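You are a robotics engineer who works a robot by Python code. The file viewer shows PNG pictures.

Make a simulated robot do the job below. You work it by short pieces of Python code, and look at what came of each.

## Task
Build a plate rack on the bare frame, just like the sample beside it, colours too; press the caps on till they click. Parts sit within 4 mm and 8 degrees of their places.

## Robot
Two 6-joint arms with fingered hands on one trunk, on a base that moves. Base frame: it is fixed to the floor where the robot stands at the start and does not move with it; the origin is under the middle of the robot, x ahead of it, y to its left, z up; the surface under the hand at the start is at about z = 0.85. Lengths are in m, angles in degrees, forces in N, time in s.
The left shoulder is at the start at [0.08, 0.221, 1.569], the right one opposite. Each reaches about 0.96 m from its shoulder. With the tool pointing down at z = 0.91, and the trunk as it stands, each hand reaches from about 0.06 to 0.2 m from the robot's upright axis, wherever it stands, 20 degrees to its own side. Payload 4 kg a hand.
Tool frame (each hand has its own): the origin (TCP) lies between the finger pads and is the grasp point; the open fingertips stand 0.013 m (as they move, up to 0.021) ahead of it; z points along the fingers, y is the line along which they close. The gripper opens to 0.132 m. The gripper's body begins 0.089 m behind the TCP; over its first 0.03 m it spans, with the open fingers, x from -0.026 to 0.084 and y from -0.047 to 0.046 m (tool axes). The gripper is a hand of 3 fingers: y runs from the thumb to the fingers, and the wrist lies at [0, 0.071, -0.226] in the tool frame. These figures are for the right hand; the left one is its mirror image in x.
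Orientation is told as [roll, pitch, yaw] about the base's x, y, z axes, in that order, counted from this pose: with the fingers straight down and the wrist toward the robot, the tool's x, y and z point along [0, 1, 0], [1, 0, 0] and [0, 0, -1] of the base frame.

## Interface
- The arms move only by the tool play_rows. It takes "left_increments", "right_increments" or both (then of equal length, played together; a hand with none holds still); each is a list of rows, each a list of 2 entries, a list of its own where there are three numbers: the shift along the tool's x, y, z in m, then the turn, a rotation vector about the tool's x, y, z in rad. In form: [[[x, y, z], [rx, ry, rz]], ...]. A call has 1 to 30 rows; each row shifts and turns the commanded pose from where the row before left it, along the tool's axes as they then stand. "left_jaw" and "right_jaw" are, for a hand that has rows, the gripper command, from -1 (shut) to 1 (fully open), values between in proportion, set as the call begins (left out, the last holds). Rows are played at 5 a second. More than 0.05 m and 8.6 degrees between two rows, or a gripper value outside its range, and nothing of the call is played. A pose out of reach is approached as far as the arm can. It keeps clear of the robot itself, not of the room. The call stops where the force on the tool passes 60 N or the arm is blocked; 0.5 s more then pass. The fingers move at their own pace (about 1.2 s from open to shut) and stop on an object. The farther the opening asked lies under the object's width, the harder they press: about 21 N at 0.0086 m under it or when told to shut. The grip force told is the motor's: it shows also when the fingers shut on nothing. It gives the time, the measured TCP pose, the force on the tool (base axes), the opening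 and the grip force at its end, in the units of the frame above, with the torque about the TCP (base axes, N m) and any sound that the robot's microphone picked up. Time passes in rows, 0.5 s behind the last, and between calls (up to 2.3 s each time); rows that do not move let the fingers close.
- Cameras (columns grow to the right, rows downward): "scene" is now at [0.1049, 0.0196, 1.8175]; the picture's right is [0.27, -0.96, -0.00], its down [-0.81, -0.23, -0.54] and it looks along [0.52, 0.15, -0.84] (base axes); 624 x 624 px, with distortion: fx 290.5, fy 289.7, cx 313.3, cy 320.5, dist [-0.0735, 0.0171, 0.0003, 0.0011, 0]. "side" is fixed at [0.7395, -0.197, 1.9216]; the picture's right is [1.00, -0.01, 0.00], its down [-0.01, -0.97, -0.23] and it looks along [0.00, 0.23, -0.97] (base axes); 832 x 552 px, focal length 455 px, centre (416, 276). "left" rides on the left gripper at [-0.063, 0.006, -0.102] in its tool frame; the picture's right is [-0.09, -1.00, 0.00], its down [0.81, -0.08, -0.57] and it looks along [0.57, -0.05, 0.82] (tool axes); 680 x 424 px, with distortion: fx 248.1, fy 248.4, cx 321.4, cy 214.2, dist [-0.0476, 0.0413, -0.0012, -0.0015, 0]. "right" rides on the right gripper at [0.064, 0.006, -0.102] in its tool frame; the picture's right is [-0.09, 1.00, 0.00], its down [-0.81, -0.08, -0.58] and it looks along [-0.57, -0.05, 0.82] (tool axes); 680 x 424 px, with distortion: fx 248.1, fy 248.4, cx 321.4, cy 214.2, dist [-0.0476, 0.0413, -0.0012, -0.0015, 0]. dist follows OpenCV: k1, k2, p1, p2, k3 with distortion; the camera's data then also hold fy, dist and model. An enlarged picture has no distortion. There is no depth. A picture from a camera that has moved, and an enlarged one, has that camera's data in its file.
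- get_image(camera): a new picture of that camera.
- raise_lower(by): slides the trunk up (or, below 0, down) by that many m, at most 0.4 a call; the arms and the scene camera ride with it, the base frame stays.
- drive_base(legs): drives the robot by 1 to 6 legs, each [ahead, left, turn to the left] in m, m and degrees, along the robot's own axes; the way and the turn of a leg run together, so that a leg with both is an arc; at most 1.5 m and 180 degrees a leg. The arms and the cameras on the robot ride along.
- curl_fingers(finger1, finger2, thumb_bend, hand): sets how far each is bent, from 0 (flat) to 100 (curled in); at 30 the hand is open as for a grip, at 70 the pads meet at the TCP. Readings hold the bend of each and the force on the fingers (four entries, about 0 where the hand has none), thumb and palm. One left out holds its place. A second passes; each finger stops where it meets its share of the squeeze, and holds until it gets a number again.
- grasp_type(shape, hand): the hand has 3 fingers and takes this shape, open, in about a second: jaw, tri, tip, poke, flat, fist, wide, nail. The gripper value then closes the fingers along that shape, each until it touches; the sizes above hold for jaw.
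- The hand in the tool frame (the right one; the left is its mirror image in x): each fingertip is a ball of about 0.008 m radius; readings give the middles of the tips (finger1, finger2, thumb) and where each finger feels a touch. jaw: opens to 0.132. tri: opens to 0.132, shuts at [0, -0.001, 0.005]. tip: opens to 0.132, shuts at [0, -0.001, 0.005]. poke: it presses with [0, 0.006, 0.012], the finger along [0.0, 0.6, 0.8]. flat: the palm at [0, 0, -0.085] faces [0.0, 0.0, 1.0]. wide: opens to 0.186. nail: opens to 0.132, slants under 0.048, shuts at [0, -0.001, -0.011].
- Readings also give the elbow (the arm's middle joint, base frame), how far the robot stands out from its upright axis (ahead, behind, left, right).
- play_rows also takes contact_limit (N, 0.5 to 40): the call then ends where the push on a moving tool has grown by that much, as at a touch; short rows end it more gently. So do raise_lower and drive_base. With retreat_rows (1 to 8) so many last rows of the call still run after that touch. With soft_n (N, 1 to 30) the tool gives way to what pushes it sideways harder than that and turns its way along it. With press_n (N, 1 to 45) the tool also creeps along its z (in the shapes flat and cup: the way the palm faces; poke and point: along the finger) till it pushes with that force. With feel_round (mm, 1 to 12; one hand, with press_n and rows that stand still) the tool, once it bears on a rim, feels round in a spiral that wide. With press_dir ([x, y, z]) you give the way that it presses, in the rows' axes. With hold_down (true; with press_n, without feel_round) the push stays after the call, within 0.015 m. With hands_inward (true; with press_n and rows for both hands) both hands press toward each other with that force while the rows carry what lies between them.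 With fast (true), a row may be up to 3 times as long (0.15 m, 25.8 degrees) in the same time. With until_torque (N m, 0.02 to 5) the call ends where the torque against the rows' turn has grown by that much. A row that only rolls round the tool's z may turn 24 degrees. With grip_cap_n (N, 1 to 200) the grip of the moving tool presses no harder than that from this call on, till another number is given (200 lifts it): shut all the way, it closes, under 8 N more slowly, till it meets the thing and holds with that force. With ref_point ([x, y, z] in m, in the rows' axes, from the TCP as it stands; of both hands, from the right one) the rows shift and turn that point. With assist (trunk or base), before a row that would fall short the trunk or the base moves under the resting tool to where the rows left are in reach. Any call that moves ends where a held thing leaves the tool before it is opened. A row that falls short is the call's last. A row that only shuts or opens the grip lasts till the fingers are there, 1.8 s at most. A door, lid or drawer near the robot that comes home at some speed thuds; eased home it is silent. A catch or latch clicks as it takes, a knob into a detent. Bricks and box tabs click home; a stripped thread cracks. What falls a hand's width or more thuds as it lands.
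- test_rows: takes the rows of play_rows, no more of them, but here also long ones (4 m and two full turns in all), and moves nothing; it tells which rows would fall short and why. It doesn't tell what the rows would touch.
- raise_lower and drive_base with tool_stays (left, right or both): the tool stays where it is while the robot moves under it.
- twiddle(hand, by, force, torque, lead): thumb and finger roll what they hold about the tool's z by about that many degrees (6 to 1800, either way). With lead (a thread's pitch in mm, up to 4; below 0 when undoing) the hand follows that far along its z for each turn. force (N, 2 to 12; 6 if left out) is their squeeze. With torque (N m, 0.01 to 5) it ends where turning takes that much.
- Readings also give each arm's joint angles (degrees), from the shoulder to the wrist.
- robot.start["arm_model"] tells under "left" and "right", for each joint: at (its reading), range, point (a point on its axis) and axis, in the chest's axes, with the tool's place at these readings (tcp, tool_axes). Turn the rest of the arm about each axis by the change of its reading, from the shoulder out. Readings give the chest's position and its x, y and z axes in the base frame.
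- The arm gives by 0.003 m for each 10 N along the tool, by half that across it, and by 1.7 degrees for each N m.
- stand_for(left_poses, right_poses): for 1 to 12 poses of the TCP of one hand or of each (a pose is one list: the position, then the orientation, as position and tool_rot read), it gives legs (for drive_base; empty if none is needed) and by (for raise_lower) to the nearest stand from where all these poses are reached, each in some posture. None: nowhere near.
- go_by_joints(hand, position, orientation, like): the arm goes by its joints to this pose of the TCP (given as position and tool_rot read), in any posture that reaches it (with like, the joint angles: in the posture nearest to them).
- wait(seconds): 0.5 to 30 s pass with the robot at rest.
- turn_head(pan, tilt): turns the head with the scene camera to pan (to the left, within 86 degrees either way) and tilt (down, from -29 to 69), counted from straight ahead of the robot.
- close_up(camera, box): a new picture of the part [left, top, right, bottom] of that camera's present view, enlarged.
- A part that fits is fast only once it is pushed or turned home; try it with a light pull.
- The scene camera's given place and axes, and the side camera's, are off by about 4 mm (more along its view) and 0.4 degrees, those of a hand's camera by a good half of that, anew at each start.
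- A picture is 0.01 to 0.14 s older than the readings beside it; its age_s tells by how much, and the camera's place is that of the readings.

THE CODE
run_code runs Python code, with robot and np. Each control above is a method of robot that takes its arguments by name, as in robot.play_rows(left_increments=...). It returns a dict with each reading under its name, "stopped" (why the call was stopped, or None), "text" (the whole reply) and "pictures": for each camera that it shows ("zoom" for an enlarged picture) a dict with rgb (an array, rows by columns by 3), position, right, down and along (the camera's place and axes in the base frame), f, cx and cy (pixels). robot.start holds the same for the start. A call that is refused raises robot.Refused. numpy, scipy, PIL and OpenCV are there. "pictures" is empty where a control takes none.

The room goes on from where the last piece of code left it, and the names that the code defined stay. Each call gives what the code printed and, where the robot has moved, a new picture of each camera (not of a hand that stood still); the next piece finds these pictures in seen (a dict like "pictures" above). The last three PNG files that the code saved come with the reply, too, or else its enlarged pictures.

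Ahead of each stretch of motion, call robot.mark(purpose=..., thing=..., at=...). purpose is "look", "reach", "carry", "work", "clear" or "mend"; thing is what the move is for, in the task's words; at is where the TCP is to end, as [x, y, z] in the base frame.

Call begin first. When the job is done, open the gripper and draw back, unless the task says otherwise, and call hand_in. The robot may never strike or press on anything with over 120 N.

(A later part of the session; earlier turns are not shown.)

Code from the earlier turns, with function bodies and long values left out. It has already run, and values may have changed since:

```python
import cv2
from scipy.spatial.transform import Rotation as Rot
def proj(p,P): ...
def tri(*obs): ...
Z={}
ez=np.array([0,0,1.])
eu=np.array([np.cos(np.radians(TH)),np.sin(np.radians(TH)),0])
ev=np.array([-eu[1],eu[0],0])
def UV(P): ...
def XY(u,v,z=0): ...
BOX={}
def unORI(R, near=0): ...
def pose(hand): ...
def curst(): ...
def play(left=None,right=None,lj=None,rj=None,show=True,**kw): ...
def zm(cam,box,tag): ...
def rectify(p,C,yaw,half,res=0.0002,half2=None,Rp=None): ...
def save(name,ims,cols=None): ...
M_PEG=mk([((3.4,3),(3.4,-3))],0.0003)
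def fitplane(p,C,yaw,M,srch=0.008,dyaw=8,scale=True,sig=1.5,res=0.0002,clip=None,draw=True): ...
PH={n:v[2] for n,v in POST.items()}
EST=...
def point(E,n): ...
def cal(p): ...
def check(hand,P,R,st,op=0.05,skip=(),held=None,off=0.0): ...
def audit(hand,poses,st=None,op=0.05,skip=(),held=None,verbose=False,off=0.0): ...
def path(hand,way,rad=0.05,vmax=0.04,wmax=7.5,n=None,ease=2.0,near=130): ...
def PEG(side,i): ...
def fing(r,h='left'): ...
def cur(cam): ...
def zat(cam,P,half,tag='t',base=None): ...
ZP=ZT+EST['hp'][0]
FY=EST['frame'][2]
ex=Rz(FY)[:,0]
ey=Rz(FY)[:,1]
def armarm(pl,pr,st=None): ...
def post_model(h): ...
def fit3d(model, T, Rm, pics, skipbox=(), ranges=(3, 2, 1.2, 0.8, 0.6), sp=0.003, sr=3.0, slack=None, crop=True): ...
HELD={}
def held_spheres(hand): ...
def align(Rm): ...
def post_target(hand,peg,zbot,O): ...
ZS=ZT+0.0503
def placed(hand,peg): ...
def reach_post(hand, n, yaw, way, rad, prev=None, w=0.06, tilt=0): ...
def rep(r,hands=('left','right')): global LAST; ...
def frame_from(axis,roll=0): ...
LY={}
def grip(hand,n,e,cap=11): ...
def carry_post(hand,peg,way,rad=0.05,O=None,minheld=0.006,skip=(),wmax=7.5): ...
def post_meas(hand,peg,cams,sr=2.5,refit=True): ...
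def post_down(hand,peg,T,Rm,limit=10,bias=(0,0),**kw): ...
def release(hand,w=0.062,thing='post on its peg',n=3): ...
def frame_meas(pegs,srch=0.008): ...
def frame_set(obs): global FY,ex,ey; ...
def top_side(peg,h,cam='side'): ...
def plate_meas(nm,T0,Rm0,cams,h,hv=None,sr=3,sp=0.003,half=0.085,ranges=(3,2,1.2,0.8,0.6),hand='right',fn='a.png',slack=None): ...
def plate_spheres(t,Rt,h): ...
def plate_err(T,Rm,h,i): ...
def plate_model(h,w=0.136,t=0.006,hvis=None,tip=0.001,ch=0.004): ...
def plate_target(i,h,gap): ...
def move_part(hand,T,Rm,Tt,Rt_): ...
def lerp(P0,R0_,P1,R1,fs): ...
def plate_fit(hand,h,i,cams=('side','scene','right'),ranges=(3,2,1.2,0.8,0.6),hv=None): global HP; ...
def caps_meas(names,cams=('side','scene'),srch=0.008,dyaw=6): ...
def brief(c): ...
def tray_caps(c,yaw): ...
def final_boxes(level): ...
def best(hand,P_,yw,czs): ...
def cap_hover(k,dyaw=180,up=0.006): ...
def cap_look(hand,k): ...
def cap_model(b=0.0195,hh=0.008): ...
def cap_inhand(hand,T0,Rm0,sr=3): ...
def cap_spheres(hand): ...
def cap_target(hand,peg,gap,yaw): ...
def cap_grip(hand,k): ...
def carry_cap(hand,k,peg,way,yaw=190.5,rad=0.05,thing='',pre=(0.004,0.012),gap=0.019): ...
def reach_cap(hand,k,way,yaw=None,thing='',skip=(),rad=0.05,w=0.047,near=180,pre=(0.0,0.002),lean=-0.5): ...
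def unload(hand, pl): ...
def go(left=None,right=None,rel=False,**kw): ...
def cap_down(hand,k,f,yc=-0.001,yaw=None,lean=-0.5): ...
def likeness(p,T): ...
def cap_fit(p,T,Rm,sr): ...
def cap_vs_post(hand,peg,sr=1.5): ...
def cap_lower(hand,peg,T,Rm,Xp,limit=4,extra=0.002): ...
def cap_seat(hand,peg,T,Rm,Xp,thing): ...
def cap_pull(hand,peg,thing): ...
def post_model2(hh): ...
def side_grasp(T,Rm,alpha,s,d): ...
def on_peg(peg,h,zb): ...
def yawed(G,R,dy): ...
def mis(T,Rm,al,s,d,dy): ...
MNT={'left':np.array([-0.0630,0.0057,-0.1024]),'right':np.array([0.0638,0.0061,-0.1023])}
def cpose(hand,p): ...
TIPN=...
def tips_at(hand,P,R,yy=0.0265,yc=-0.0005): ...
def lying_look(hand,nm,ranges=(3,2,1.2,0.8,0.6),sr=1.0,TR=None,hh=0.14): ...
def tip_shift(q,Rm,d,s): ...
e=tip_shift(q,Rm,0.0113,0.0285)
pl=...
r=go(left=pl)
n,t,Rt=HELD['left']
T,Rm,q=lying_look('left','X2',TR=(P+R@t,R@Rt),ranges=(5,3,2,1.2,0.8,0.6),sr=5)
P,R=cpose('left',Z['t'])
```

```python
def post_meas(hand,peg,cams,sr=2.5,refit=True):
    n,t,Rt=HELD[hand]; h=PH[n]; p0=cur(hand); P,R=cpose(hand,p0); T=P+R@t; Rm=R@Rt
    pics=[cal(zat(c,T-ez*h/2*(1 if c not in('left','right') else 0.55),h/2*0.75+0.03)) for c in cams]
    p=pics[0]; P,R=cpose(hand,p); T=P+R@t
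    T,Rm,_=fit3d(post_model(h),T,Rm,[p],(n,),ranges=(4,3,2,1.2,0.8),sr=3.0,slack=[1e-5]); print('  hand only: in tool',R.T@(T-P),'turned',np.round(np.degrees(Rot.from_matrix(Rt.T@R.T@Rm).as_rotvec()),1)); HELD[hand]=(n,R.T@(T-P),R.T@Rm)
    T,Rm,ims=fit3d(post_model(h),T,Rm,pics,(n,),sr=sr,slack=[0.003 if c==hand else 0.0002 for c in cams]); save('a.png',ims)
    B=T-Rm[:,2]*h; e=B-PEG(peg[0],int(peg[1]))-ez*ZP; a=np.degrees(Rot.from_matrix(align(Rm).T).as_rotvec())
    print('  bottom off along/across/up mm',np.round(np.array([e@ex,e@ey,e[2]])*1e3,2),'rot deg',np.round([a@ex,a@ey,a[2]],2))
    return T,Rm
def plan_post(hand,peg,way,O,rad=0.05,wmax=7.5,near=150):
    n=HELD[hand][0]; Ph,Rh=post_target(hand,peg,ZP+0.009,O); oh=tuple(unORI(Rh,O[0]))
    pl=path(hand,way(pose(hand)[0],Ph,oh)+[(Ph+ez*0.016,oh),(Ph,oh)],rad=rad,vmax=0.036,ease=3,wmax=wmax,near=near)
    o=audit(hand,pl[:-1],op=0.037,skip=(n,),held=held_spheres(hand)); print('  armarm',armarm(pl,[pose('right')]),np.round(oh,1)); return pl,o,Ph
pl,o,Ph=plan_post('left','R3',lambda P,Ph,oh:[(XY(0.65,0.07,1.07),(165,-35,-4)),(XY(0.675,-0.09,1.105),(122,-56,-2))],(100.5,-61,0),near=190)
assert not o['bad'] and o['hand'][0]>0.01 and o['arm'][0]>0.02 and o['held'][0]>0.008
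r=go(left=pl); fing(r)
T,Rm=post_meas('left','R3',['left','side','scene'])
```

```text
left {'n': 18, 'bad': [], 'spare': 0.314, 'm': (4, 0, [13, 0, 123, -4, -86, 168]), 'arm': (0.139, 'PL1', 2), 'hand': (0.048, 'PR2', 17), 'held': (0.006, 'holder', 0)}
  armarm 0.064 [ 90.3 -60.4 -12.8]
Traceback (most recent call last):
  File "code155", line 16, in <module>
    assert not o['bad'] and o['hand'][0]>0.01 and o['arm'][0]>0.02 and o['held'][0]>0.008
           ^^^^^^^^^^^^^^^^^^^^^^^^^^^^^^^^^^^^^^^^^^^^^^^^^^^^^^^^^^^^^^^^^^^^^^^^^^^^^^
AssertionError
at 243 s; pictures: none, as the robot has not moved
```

```python
o=audit('left',pl[2:-1],op=0.037,skip=('X2',),held=held_spheres('left'))
assert o['held'][0]>0.008
r=go(left=pl); fing(r)
T,Rm=post_meas('left','R3',['left','side','scene'])
```

```text
left {'n': 16, 'bad': [], 'spare': 0.33, 'm': (8, 7, [-19, -8, 139, -15, -77, 134]), 'arm': (0.139, 'PL1', 0), 'hand': (0.048, 'PR2', 15), 'held': (0.017, 'pegR3', 15)}
t 247.6 stop: None | chest z 1.4295
  left [ 0.6944 -0.1341  1.0602] ori [ 90.3 -60.4 -13. ] F [-0.2, 0.3, -2.1] M [0.0, 0.06, 0.02] w 0.0368 g 21.3 q [-42 -10 128  -5 -54 109]
  bend [59.0, 60.0, 59.0] ff [9.0, 9.8, 0.0, 0.0, 18.8, 0.0] tips [[-0.012, 0.0267, 0.0049], [0.012, 0.0251, 0.0055], [-0.0004, -0.026, 0.0028]] touch [[-0.0117, 0.0213, 0.0049], [0.0118, 0.0194, 0.0048], [0.0001, -0.0203, 0.0027]]
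  fit n [419] median mm 0.11 shifts [[0.0, -0.0, -0.0]]
  hand only: in tool [-0.0303  0.0021  0.0024] turned [-2.7  0.5  0.5]
  fit n [421, 289, 174] median mm 0.11 shifts [[0.5, -0.5, -0.8], [-0.0, -0.0, -0.0], [0.0, 0.0, 0.0]]
  bottom off along/across/up mm [-1.99  0.45  9.06] rot deg [0.7  2.45 0.64]
at 248 s; pictures: scene, left, side, a.png
```

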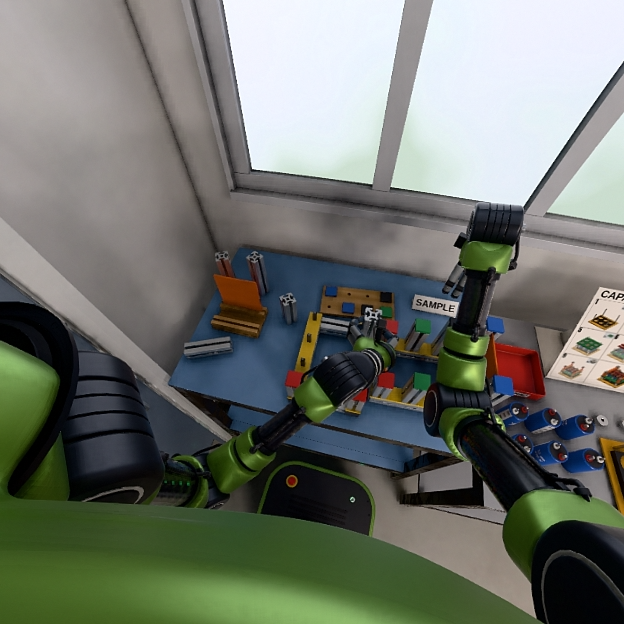

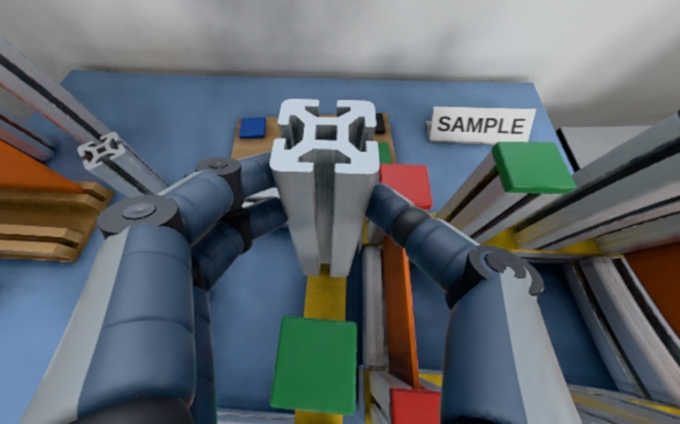

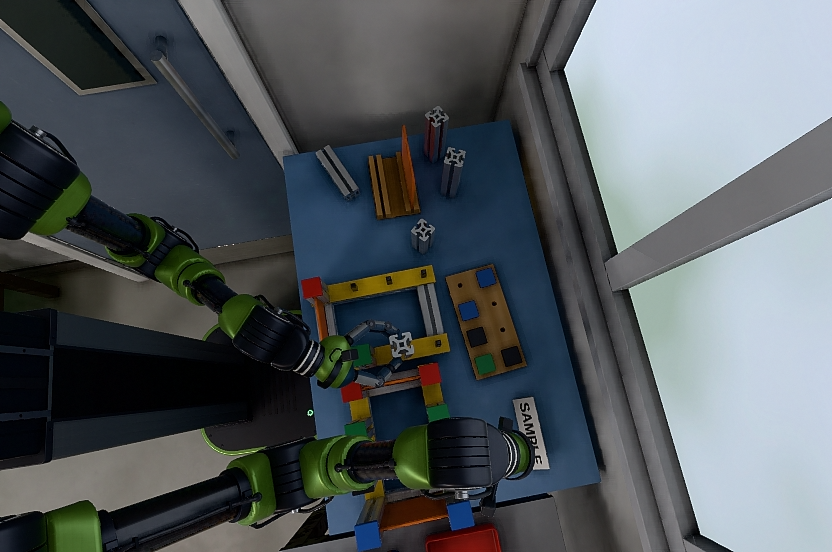

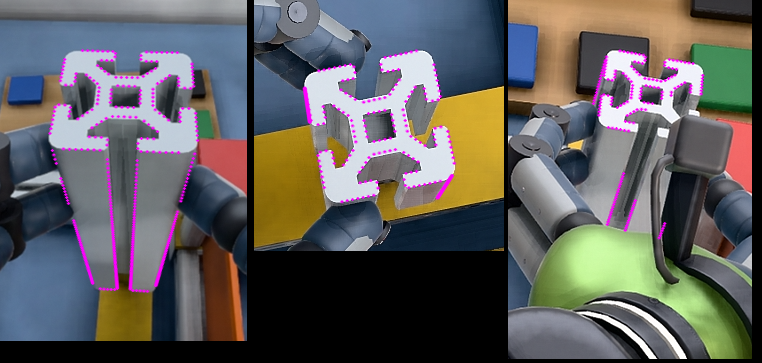

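```python
ob=frame_meas(['L2','L3','L4'],srch=0.004)
X=point(EST,'R4'); p=cal(zat('side',X,0.03)); f=fitplane(p,X,FY,M_PEG,srch=0.004,dyaw=0,scale=False); print('R4',np.round((f['X']-X)*1e3,2))
```

```text
L2 [ 0.2  0.1 -0.1] [0.0001, 0.0001]
L3 [0.  0.1 0.6] [0.0002, 0.0002]
L4 [-0.   0.1  0.7] [0.0002, 0.0002]
R4 [0.12 0.43 0.  ]
at 248 s; pictures: a.png
```

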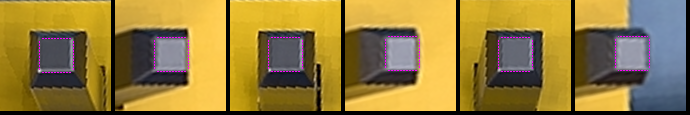

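```python
def post_down(hand,peg,T,Rm,limit=9,bias=(0,0),**kw):
    n=HELD[hand][0]; h=PH[n]; P,R=pose(hand); dR=align(Rm); B=T-Rm[:,2]*h
    Bt=PEG(peg[0],int(peg[1]))+ez*B[2]+ex*bias[0]+ey*bias[1]; P1=Bt+dR@(P-B); R1=dR@R
    gap=B[2]-ZP; tot=B[2]-ZS
    ds=[min(0.001,gap*0.2),gap*0.4,gap*0.8,gap+0.002,gap+0.006]+list(np.arange(gap+0.011,tot-0.003,0.005))+[tot-0.001,tot+0.002]
    audit(hand,[(P1-ez*tot,R1)],op=0.056,skip=(n,))
    r=play(**{hand:[(P1-ez*d,R1) for d in ds]},contact_limit=limit,**kw); print('  went down %.1f of %.1f mm'%((P1-pose(hand)[0])[2]*1e3,tot*1e3)); fing(r,hand)
    T,Rm=post_meas(hand,peg,[hand,'side','scene']); B=T-Rm[:,2]*h
    if abs(B[2]-ZS)>0.0025: print('NOT SEATED'); raise SystemExit
    placed(hand,peg)
post_down('left','R3',T,Rm)
```

```text
left {'n': 1, 'bad': [], 'spare': 0.299, 'm': (26, 0, [-42, -14, 121, -6, -41, 110]), 'arm': (0.089, 'PR1', 0), 'hand': (0.013, 'PR2', 0)}
t 250.4 stop: None | chest z 1.4287
  left [ 0.6922 -0.1332  1.0141] ori [ 90.3 -63.1 -12.2] F [-0.8, 0.1, 2.8] M [0.04, 0.02, 0.02] w 0.037 g 20.5 q [-42 -14 121  -6 -41 110]
  went down 45.5 of 46.9 mm
  bend [59.0, 60.0, 59.0] ff [8.9, 11.3, 0.0, 0.0, 19.8, 0.0] tips [[-0.012, 0.0267, 0.0049], [0.012, 0.0251, 0.0055], [-0.0004, -0.026, 0.0028]] touch [[-0.0121, 0.0216, 0.0038], [0.0104, 0.019, 0.0057], [-0.0006, -0.0202, 0.0032]]
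  fit n [420] median mm 0.11 shifts [[-0.0, 0.0, 0.0]]
  hand only: in tool [-0.0303  0.0026  0.0022] turned [0.2 0.1 0.2]
  fit n [421, 249, 185] median mm 0.09 shifts [[0.6, -0.5, 0.4], [0.0, -0.0, -0.0], [-0.0, 0.0, -0.0]]
  bottom off along/across/up mm [  0.09  -0.09 -36.89] rot deg [-0.1  -0.02  0.16]
at 250 s; pictures: scene, left, side, a.png
```

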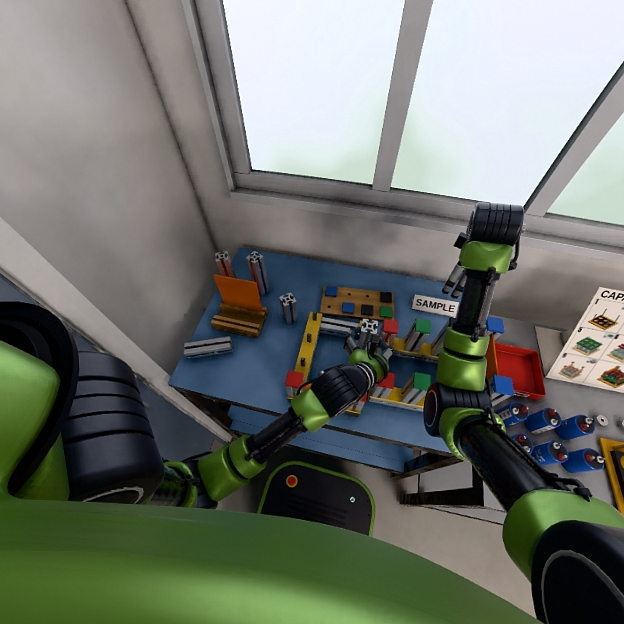

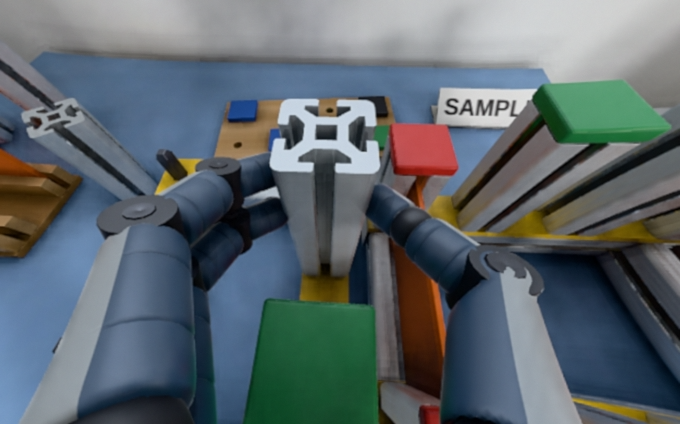

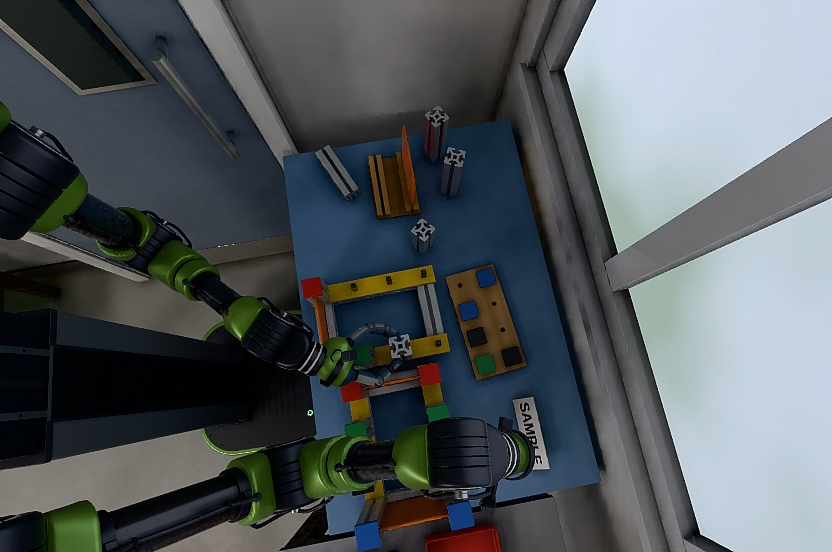

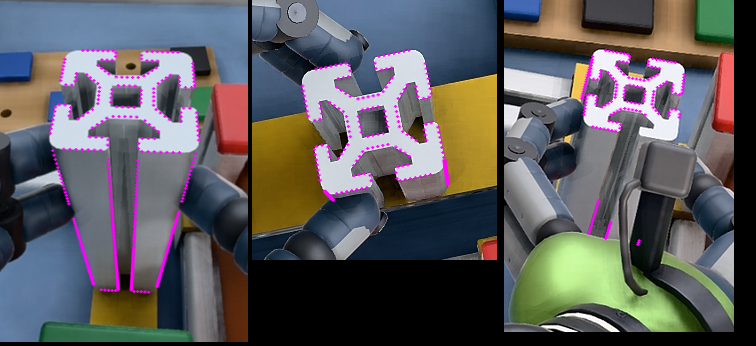

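```python
assert release('left',0.058,n=2)
T,Rm=LY['X1']; C=T-Rm[:,2]*0.07; pics=[cal(zat(c,C,0.085)) for c in ('side','scene')]
T,Rm,ims=fit3d(post_model2(0.14),T,Rm,pics,('X1',),ranges=(2,1.2,0.8),sp=0.003,sr=1.5); save('a.png',ims)
print(UV(T),UV(T-Rm[:,2]*0.14),'yaw',np.degrees(np.arctan2(Rm[1,2],Rm[0,2])),'pitch',np.degrees(np.arcsin(Rm[2,2])),'roll',np.degrees(np.arcsin(Rm[2,0])))
LY['X1']=(T,Rm); BOX['X1']=(T-Rm[:,2]*0.07,np.array([0.02,0.02,0.07]),Rm)
B=T-Rm[:,2]*0.14; ims=[]
for c in ('side','scene'):
    p=cal(zat(c,B,0.03)); ims.append(rectify(p,B,0,0.028,0.0001,Rp=Rm@np.diag([1.,-1,-1])))
save('b.png',ims)
```

```text
t 252.6 stop: None | chest z 1.4286
  left [ 0.6924 -0.1335  1.0145] ori [ 90.  -62.9 -12.6] F [-0.1, 0.4, 0.8] M [0.0, -0.02, -0.05] w 0.0571 g 0.1 q [-42 -14 122  -6 -42 110]
  bend [53.0, 53.0, 52.0] ff [0.0, 0.0, 0.0, 0.0, 0.0, 0.1] tips [[-0.0123, 0.0348, 0.0054], [0.012, 0.0362, 0.0056], [-0.0007, -0.037, 0.0038]] touch None
  free
  fit n [383, 530] median mm 0.13 shifts [[-0.0, 0.0, 0.0], [0.0, -0.0, -0.0]]
[0.5618 0.2893 0.8709] [0.6189 0.1614 0.8707] yaw 122.94767806379838 pitch 0.07892283952365803 roll 1.27071339024556
at 253 s; pictures: scene, left, side, a.png, b.png
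```

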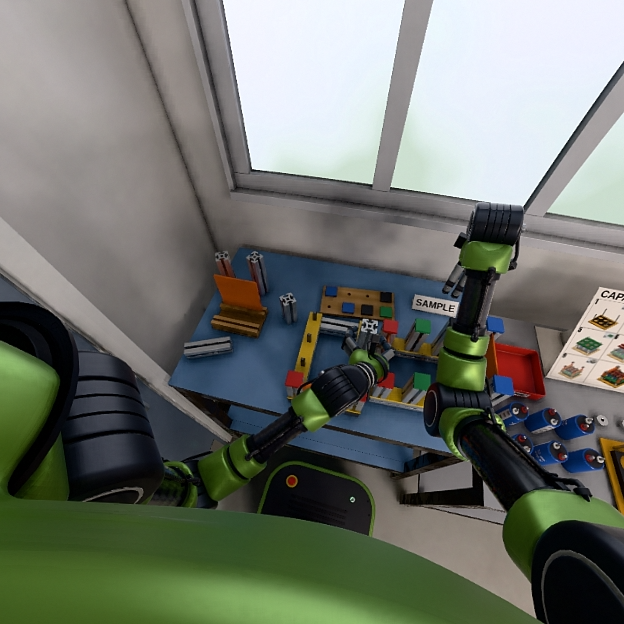

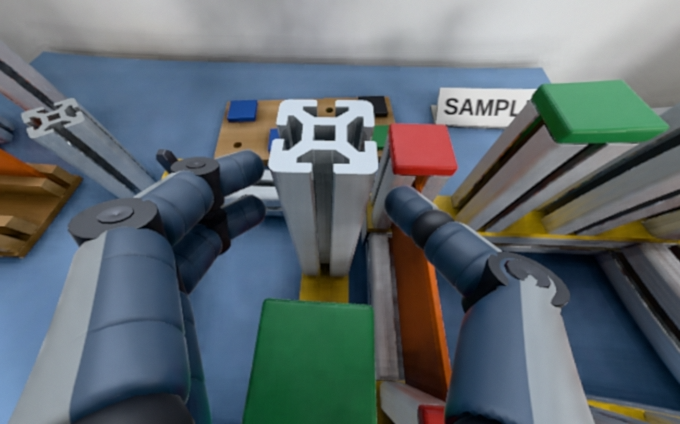

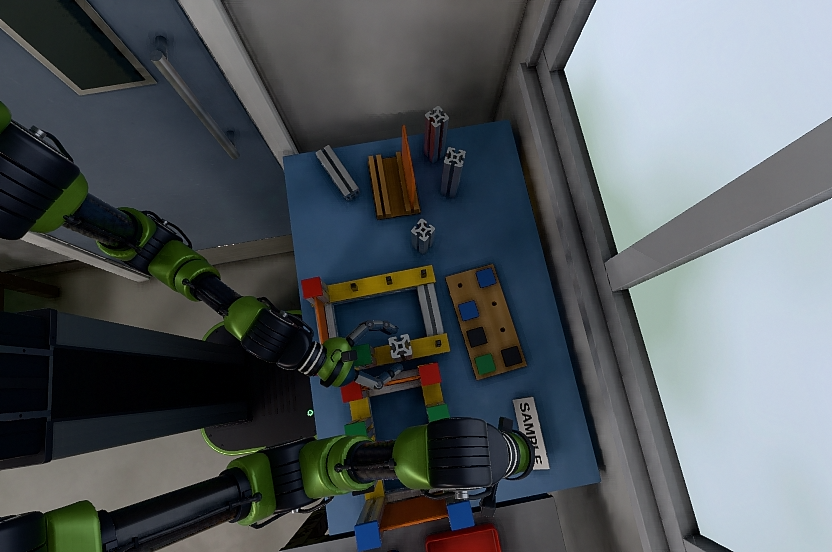

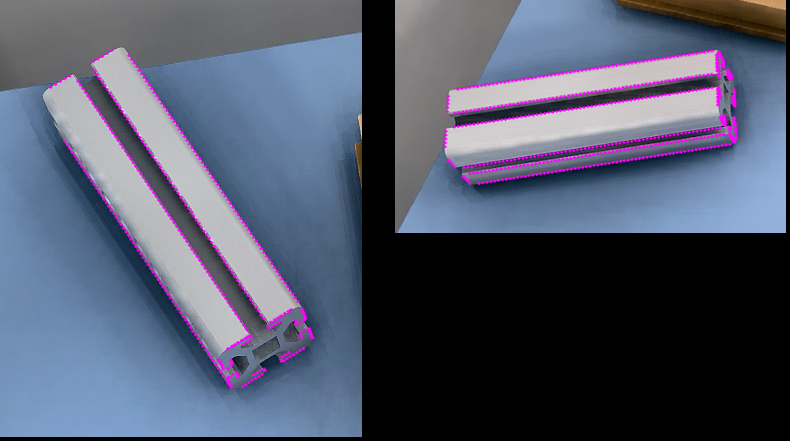

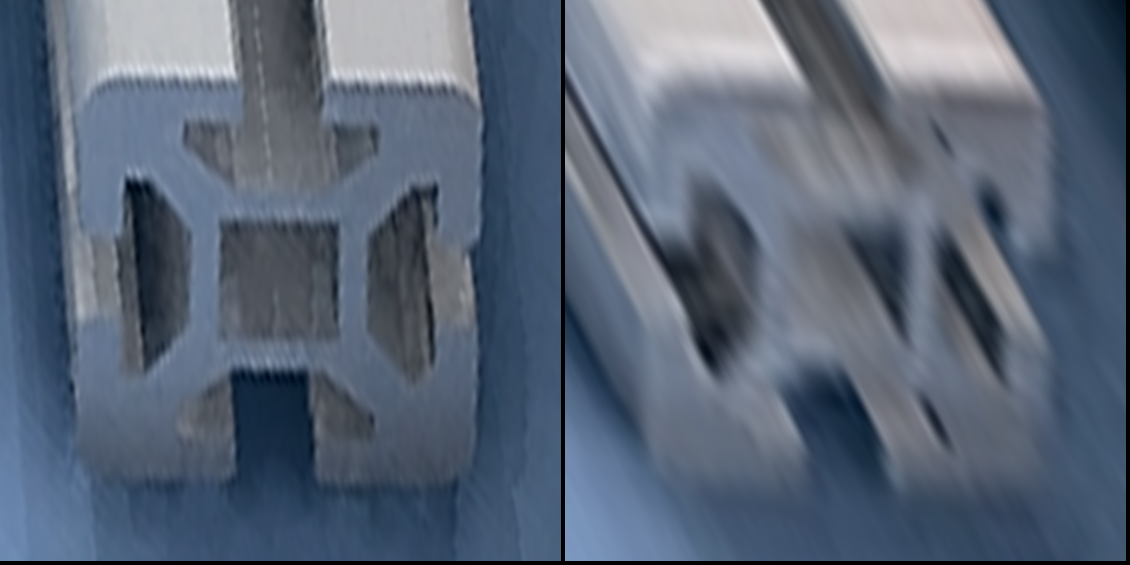

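```python
T,Rm=LY['X1']; Rm=frame_from(Rm[:,2]*np.array([1,1,0])); LY['X1']=(T,Rm)
G,RG=side_grasp(T,Rm,79,0.032,0.0105); oG=tuple(unORI(RG,200)); st=curst()
print(oG,brief(check('left',G,RG,st,0.058,skip=('X1',))),brief(check('left',*side_grasp(*on_peg('L3',0.14,ZS),79,0.032,0.0105),st,0.056)))
P,R=pose('left'); o0=tuple(unORI(R,100))
pl=path('left',[(P+ez*0.06-ex*0.008,o0),(XY(0.66,-0.08,1.085),(122,-52,-5)),(XY(0.635,0.12,1.03),(175,-18,0)),(G+ez*0.06+np.array([0.008,-0.012,0]),(oG[0]-3,oG[1]-3,0)),(G+ez*0.011,oG)],rad=0.045,vmax=0.038,ease=3,near=100)
o=audit('left',pl[1:],op=0.058); o2=audit('left',pl[-6:],op=0.058)
assert not o['bad'] and o['hand'][0]>0.004 and o['arm'][0]>0.018
robot.mark(purpose='mend',thing='second fallen 14 cm post: reach for it',at=G.tolist())
r=go(left=pl); fing(r)
T,Rm,q=lying_look('left','X1')
```

```text
(np.float64(212.94767806379832), np.float64(11.000000000000016), np.float64(0.0)) (12, 0.241, [49, -3, 109, 24, -72, 160], (0.026, 'door'), (0.019, 'table')) (26, 0.301, [-6, -30, 121, 73, -33, 22], (0.047, 'PL1'), (0.013, 'PL1'))
left {'n': 23, 'bad': [], 'spare': 0.248, 'm': (8, 5, [-27, -13, 139, -9, -68, 122]), 'arm': (0.026, 'door', 22), 'hand': (0.008, 'PR3', 0)}
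left {'n': 6, 'bad': [], 'spare': 0.248, 'm': (10, 2, [43, -2, 119, 19, -81, 162]), 'arm': (0.026, 'door', 5), 'hand': (0.008, 'X1', 5)}
t 258.0 stop: None | chest z 1.4283
  left [0.5288 0.3465 0.8929] ori [212.9  11.3  -0.1] F [0.2, -0.4, -0.2] M [0.02, 0.04, -0.03] w 0.0572 g 0.1 q [ 49  -3 110  24 -73 161]
  bend [53.0, 53.0, 52.0] ff [0.1, 0.1, 0.0, 0.0, 0.0, 0.0] tips [[-0.0123, 0.0348, 0.0054], [0.0116, 0.0369, 0.005], [-0.0007, -0.037, 0.0038]] touch None
  fit n [421] median mm 0.10 shifts [[0.0, -0.0, 0.0]]
  shut tips in post frame (side,up,from top) mm [[-24.9, 15.9, 21.0], [-24.9, 20.6, 44.5], [28.1, 18.7, 32.7]]
at 258 s; pictures: scene, left, side, a.png
```

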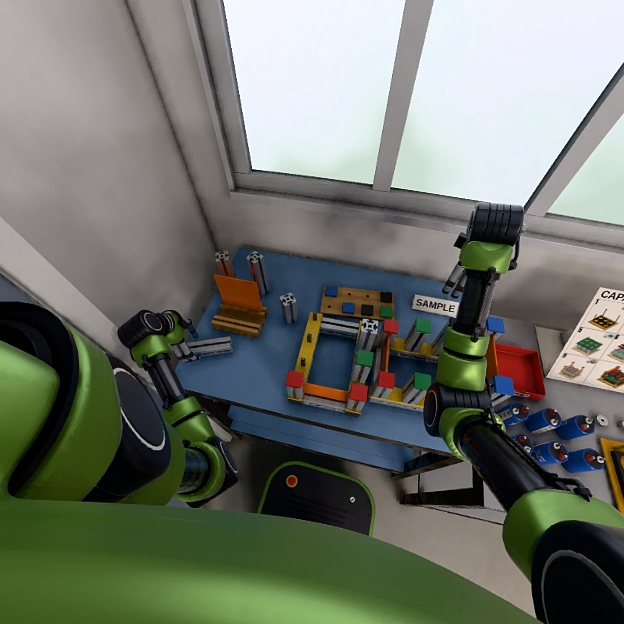

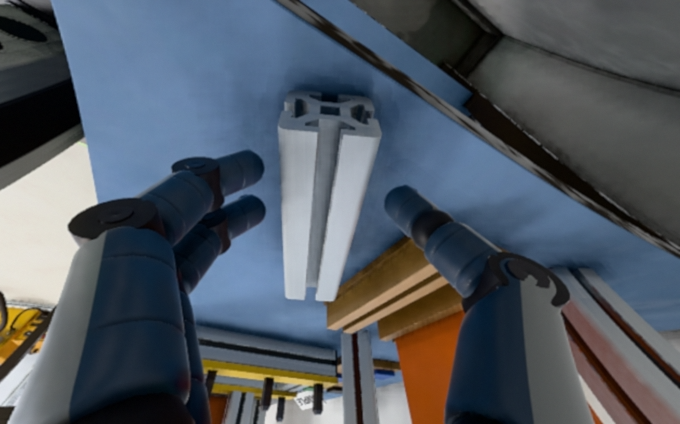

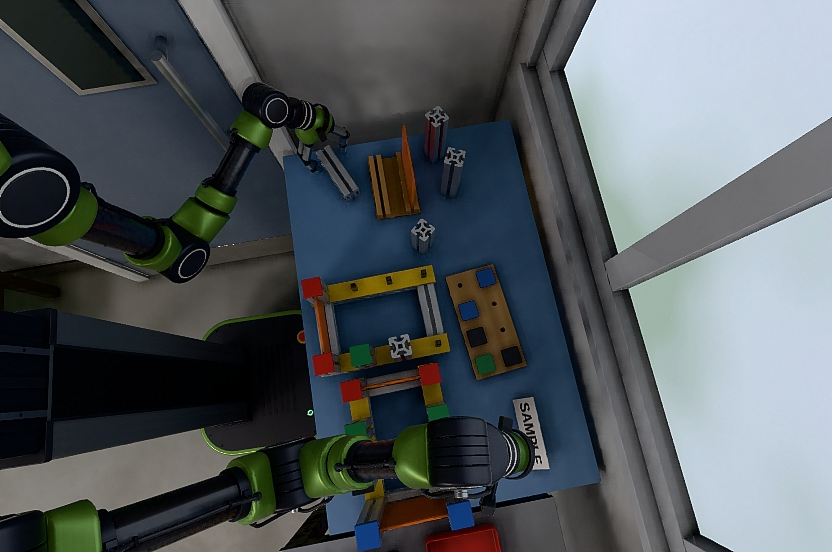

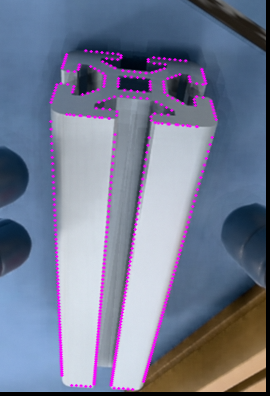

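```python
e=tip_shift(q,Rm,0.0108,0.032); P,R=pose('left')
r=go(left=[(P+e*f_,R) for f_ in (0.6,1)])
T,Rm,q=lying_look('left','X1')
assert 0.006<q[0][1] and q[1][1]<0.0165
P,R=pose('left'); r=play(left=[(P,R)]*4,lj=-1,grip_cap_n=200); fing(r)
T,Rm,q=lying_look('left','X1',TR=(T,Rm),sr=2)
P,R=cpose('left',Z['t']); HELD['left']=('X1',R.T@(T-P),R.T@Rm)
assert 0.035<r['left_grip_width']<0.042
P,R=pose('left'); ax=Rm[:,2]
pl=[(P+ez*0.001,R)]+path('left',[(P+ez*0.025-ax*0.004,(212,4,0)),(P+ez*0.075-ax*0.025+eu*0.005,(207,-14,0))],rad=0.02,n=5,ease=1.5,near=200)
o=audit('left',pl[1:],op=0.038,skip=('X1',),held=held_spheres('left'))
assert not o['bad'] and o['arm'][0]>0.018
robot.mark(purpose='carry',thing='second fallen 14 cm post: stand it up and take it to its peg',at=(PEG('L',3)+ez*1.01).tolist())
r=go(left=pl); fing(r); BOX.pop('X1')
P,R=cpose('left',cur('left')); n,t,Rt=HELD['left']
T,Rm,q=lying_look('left','X1',TR=(P+R@t,R@Rt),ranges=(5,3,2,1.2,0.8,0.6),sr=5)
P,R=cpose('left',Z['t']); print(np.degrees(Rot.from_matrix(Rt.T@R.T@Rm).as_rotvec()))
```

```text
t 258.8 stop: None | chest z 1.4283
  left [0.5249 0.3461 0.8851] ori [212.9  11.2  -0.2] F [0.2, -0.1, -1.1] M [-0.01, -0.02, -0.02] w 0.0572 g 0.0 q [ 49  -4 109  24 -72 160]
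  fit n [398] median mm 0.13 shifts [[0.0, -0.0, -0.0]]
  shut tips in post frame (side,up,from top) mm [[-28.3, 8.8, 19.8], [-28.2, 13.5, 43.4], [24.8, 11.4, 31.5]]
t 260.7 stop: None | chest z 1.4283
  left [0.5249 0.3464 0.8849] ori [212.9  11.2  -0.2] F [0.0, -0.3, 0.2] M [-0.01, 0.04, 0.0] w 0.0372 g 20.9 q [ 49  -4 109  24 -72 160]
  bend [60.0, 60.0, 58.0] ff [9.6, 9.6, 0.1, 0.1, 19.5, 0.0] tips [[-0.0115, 0.0249, 0.0044], [0.0123, 0.0251, 0.0049], [-0.0003, -0.0257, 0.0025]] touch [[-0.0119, 0.0204, 0.0051], [0.0106, 0.0201, 0.0052], [-0.0005, -0.0198, 0.0034]]
  fit n [392] median mm 0.11 shifts [[-0.0, -0.0, 0.0]]
  shut tips in post frame (side,up,from top) mm [[-26.9, 8.4, 19.5], [-26.9, 13.1, 43.1], [26.1, 10.3, 31.5]]
left {'n': 5, 'bad': [], 'spare': 0.25, 'm': (8, 2, [37, -5, 119, 6, -75, 164]), 'arm': (0.033, 'door', 0), 'hand': (0.027, 'table', 0), 'held': (0.002, 'table', 0)}
t 262.4 stop: None | chest z 1.4283
  left [0.5442 0.3262 0.9611] ori [207.  -13.9   0.3] F [0.6, 0.2, -2.3] M [0.02, 0.02, 0.0] w 0.0369 g 21.6 q [ 30  -5 124  -3 -76 164]
  bend [60.0, 60.0, 58.0] ff [9.9, 8.9, 0.0, 0.0, 18.8, 0.0] tips [[-0.0115, 0.0249, 0.0044], [0.0123, 0.0251, 0.0049], [-0.0003, -0.0257, 0.0025]] touch [[-0.0131, 0.0195, 0.0055], [0.0122, 0.0199, 0.0051], [0.0007, -0.0201, 0.0031]]
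  fit n [408] median mm 0.11 shifts [[0.0, -0.0, 0.0]]
  shut tips in post frame (side,up,from top) mm [[-26.8, 8.5, 19.5], [-26.9, 14.2, 42.8], [26.1, 10.4, 31.5]]
[ 2.566  -0.0682 -0.5575]
at 262 s; pictures: scene, left, side, a.png
```

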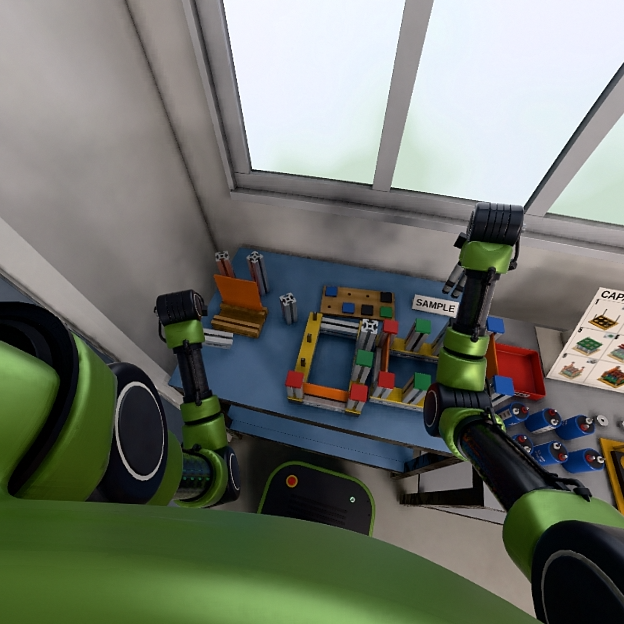

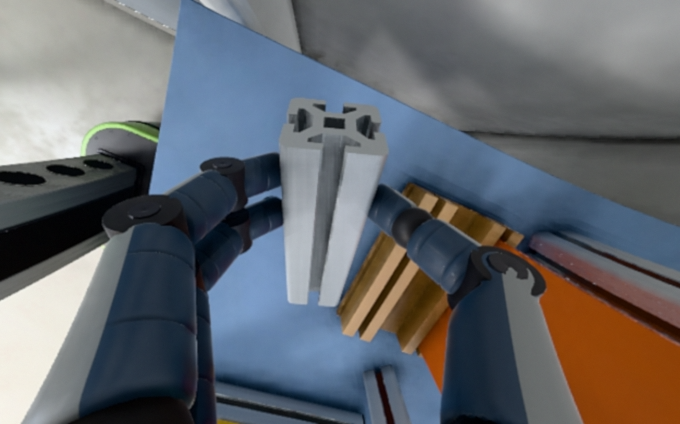

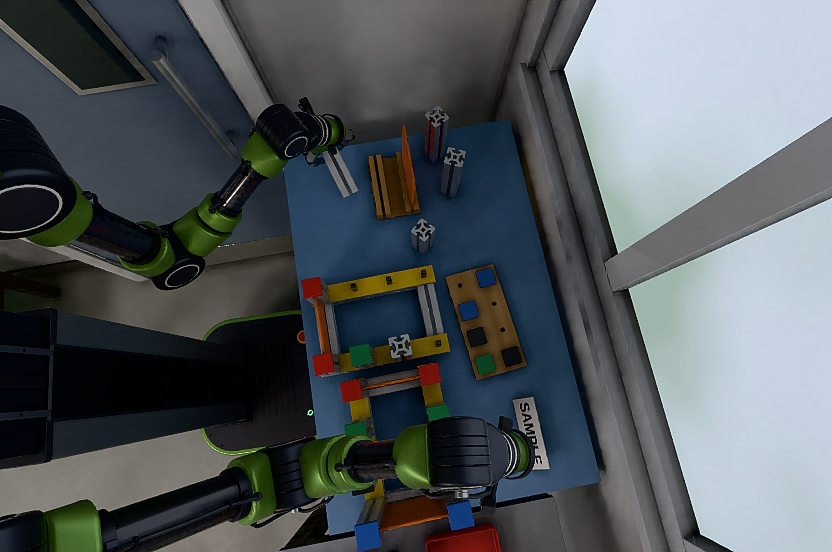

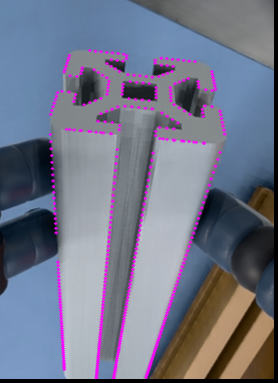

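```python
pl,o,Ph=plan_post('left','L3',lambda P,Ph,oh:[(XY(0.625,0.15,1.045),(170,-45,0)),(XY(0.665,0.01,1.09),(125,-70,0))],(100.5,-79,0),near=200)
assert not o['bad'] and o['hand'][0]>0.01 and o['arm'][0]>0.02 and o['held'][0]>0.008
r=go(left=pl); fing(r)
T,Rm=post_meas('left','L3',['left','side','scene'])
```

```text
left {'n': 19, 'bad': [], 'spare': 0.313, 'm': (8, 0, [29, -5, 123, -4, -76, 164]), 'arm': (0.088, 'PL1', 18), 'hand': (0.067, 'PL1', 18), 'held': (0.018, 'pegL3', 18)}
  armarm 0.223 [ 99.6 -78.8  -2.5]
t 266.8 stop: None | chest z 1.43
  left [0.6643 0.0254 1.0566] ori [ 99.1 -78.6  -3. ] F [0.1, 0.2, -2.3] M [0.02, 0.05, 0.0] w 0.037 g 20.7 q [ -7 -31 130  59 -34  38]
  bend [60.0, 60.0, 58.0] ff [9.7, 9.8, 0.0, 0.1, 19.5, 0.0] tips [[-0.0115, 0.0249, 0.0044], [0.0123, 0.0251, 0.0049], [-0.0003, -0.0257, 0.0025]] touch [[-0.012, 0.0189, 0.0054], [0.012, 0.0195, 0.0048], [-0.0001, -0.0195, 0.0035]]
  fit n [426] median mm 0.09 shifts [[-0.0, -0.0, -0.0]]
  hand only: in tool [-0.0328 -0.0013  0.0086] turned [-0.2  0.1  0.3]
  fit n [429, 361, 438] median mm 0.09 shifts [[1.2, -0.4, 0.3], [-0.0, -0.0, -0.0], [-0.0, 0.0, -0.0]]
  bottom off along/across/up mm [-0.35  0.46  9.8 ] rot deg [0.2  0.42 0.46]
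at 267 s; pictures: scene, left, side, a.png
```

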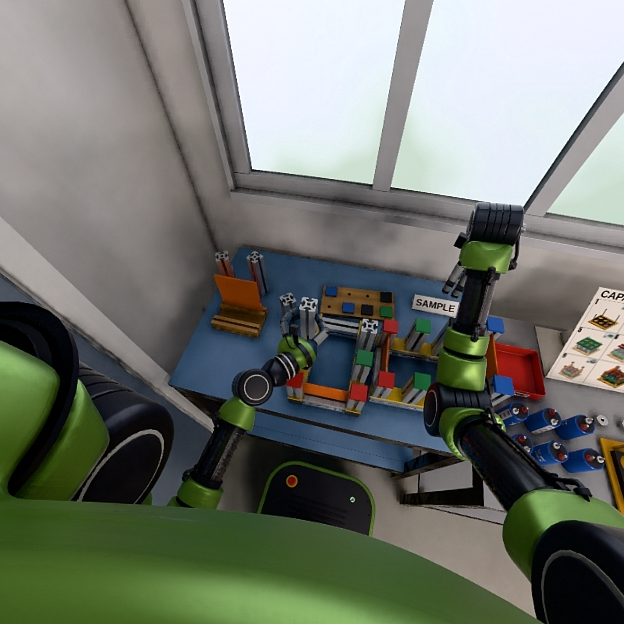

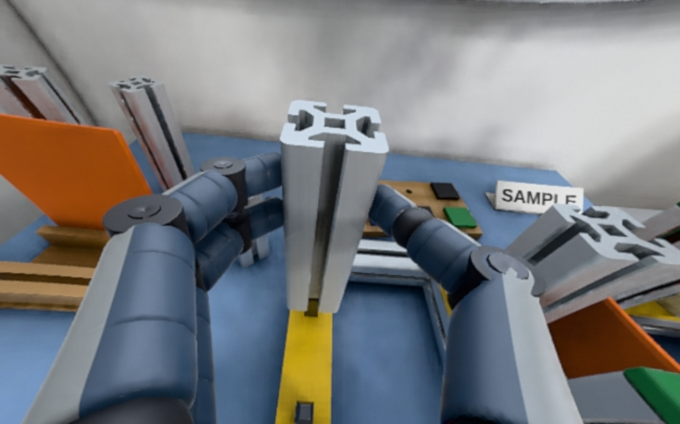

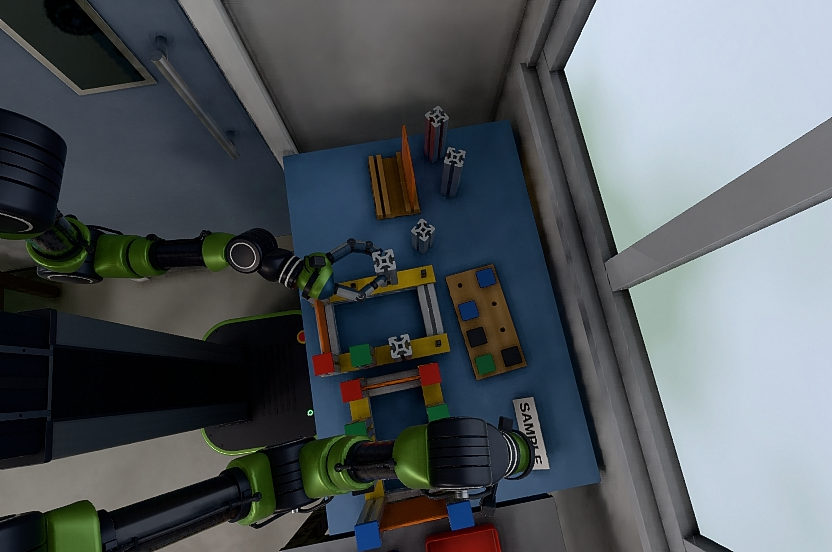

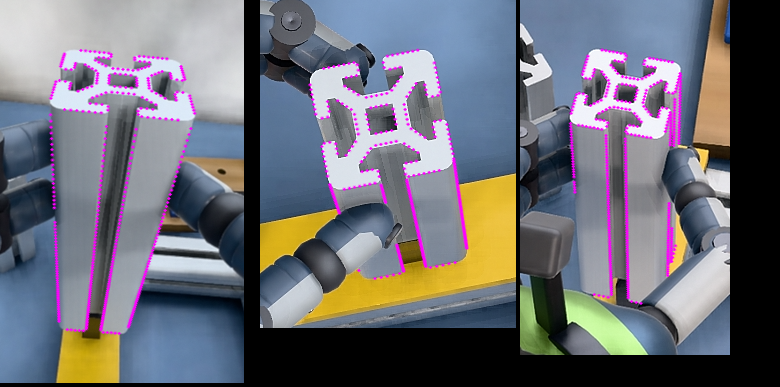

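```python
Pr,Rr=pose('right'); C=Pr+Rr@np.array([-0.03,0.02,-0.15])
pa=cal(zat('side',C,0.07)); pb=cal(zat('scene',C,0.07))
ims=[]
for p in (pa,pb):
    im=p['rgb'].copy()
    for zt in (-0.12,-0.14,-0.16,-0.18):
        for xt in (-0.03,-0.05):
            uv=proj(p,Pr+Rr@np.array([xt,0.02,zt]))[0]; cv2.circle(im,tuple(uv.astype(int)),3,(255,0,255) if xt==-0.03 else (255,255,0),-1)
    ims.append(im)
save('b.png',ims)
P,R=pose('left'); save('c.png',[zat('scene',P+R@np.array([0.03,0.02,-0.15]),0.06)['rgb'],zat('side',P+R@np.array([0.03,0.02,-0.15]),0.06)['rgb']])
```

```text
at 267 s; pictures: b.png, c.png
```

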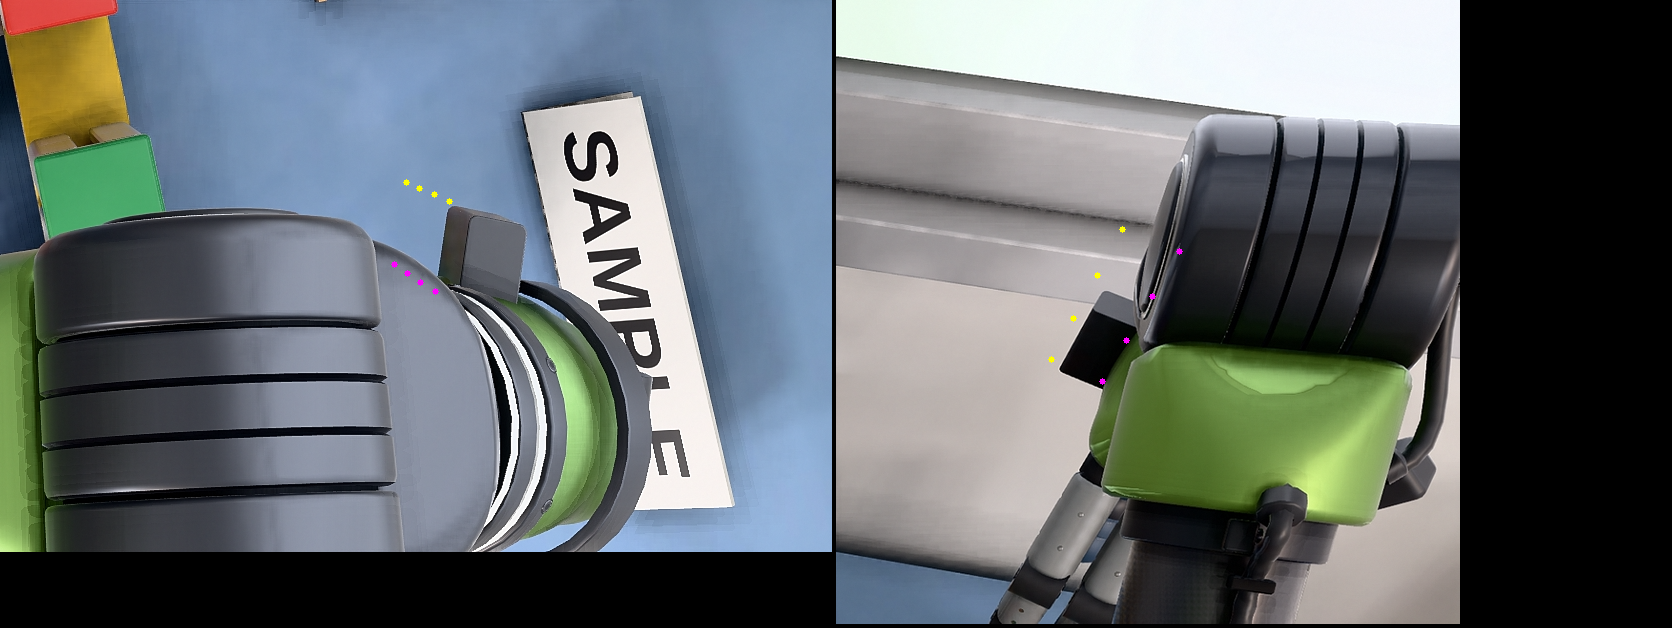

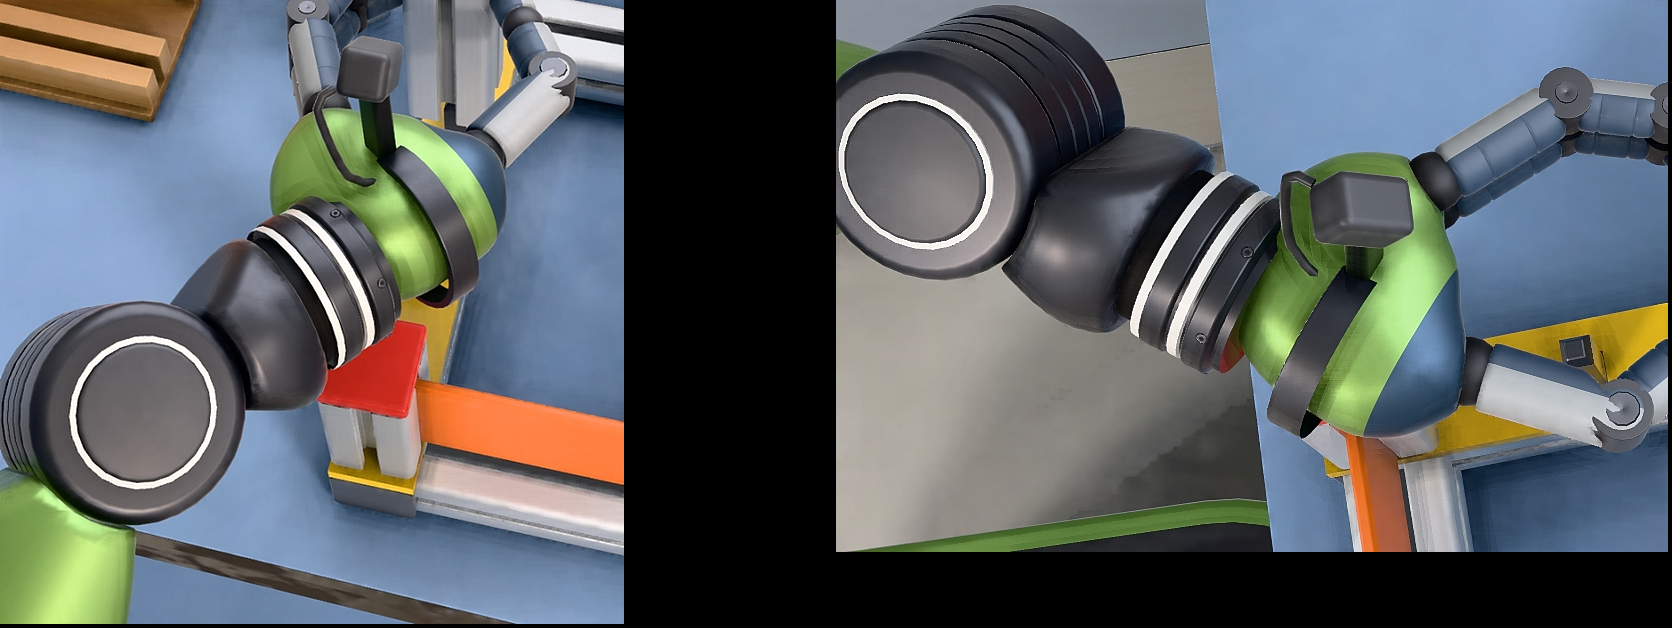

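```python
for a,b in (((472,216),(1101-836,293)),((451,208),(1060-836,371)),((525,224),(1124-836,294))):
    X,e=tri((pa,*a),(pb,*b)); print(Rr.T@(X-Pr),e)
```

```text
[-0.0463  0.0076 -0.1453] [0.0, 0.0]
[-0.0455  0.0055 -0.1058] [0.0001, 0.0001]
[-0.0429 -0.007  -0.1378] [0.0037, 0.0037]
at 267 s; pictures: none, as the robot has not moved
```

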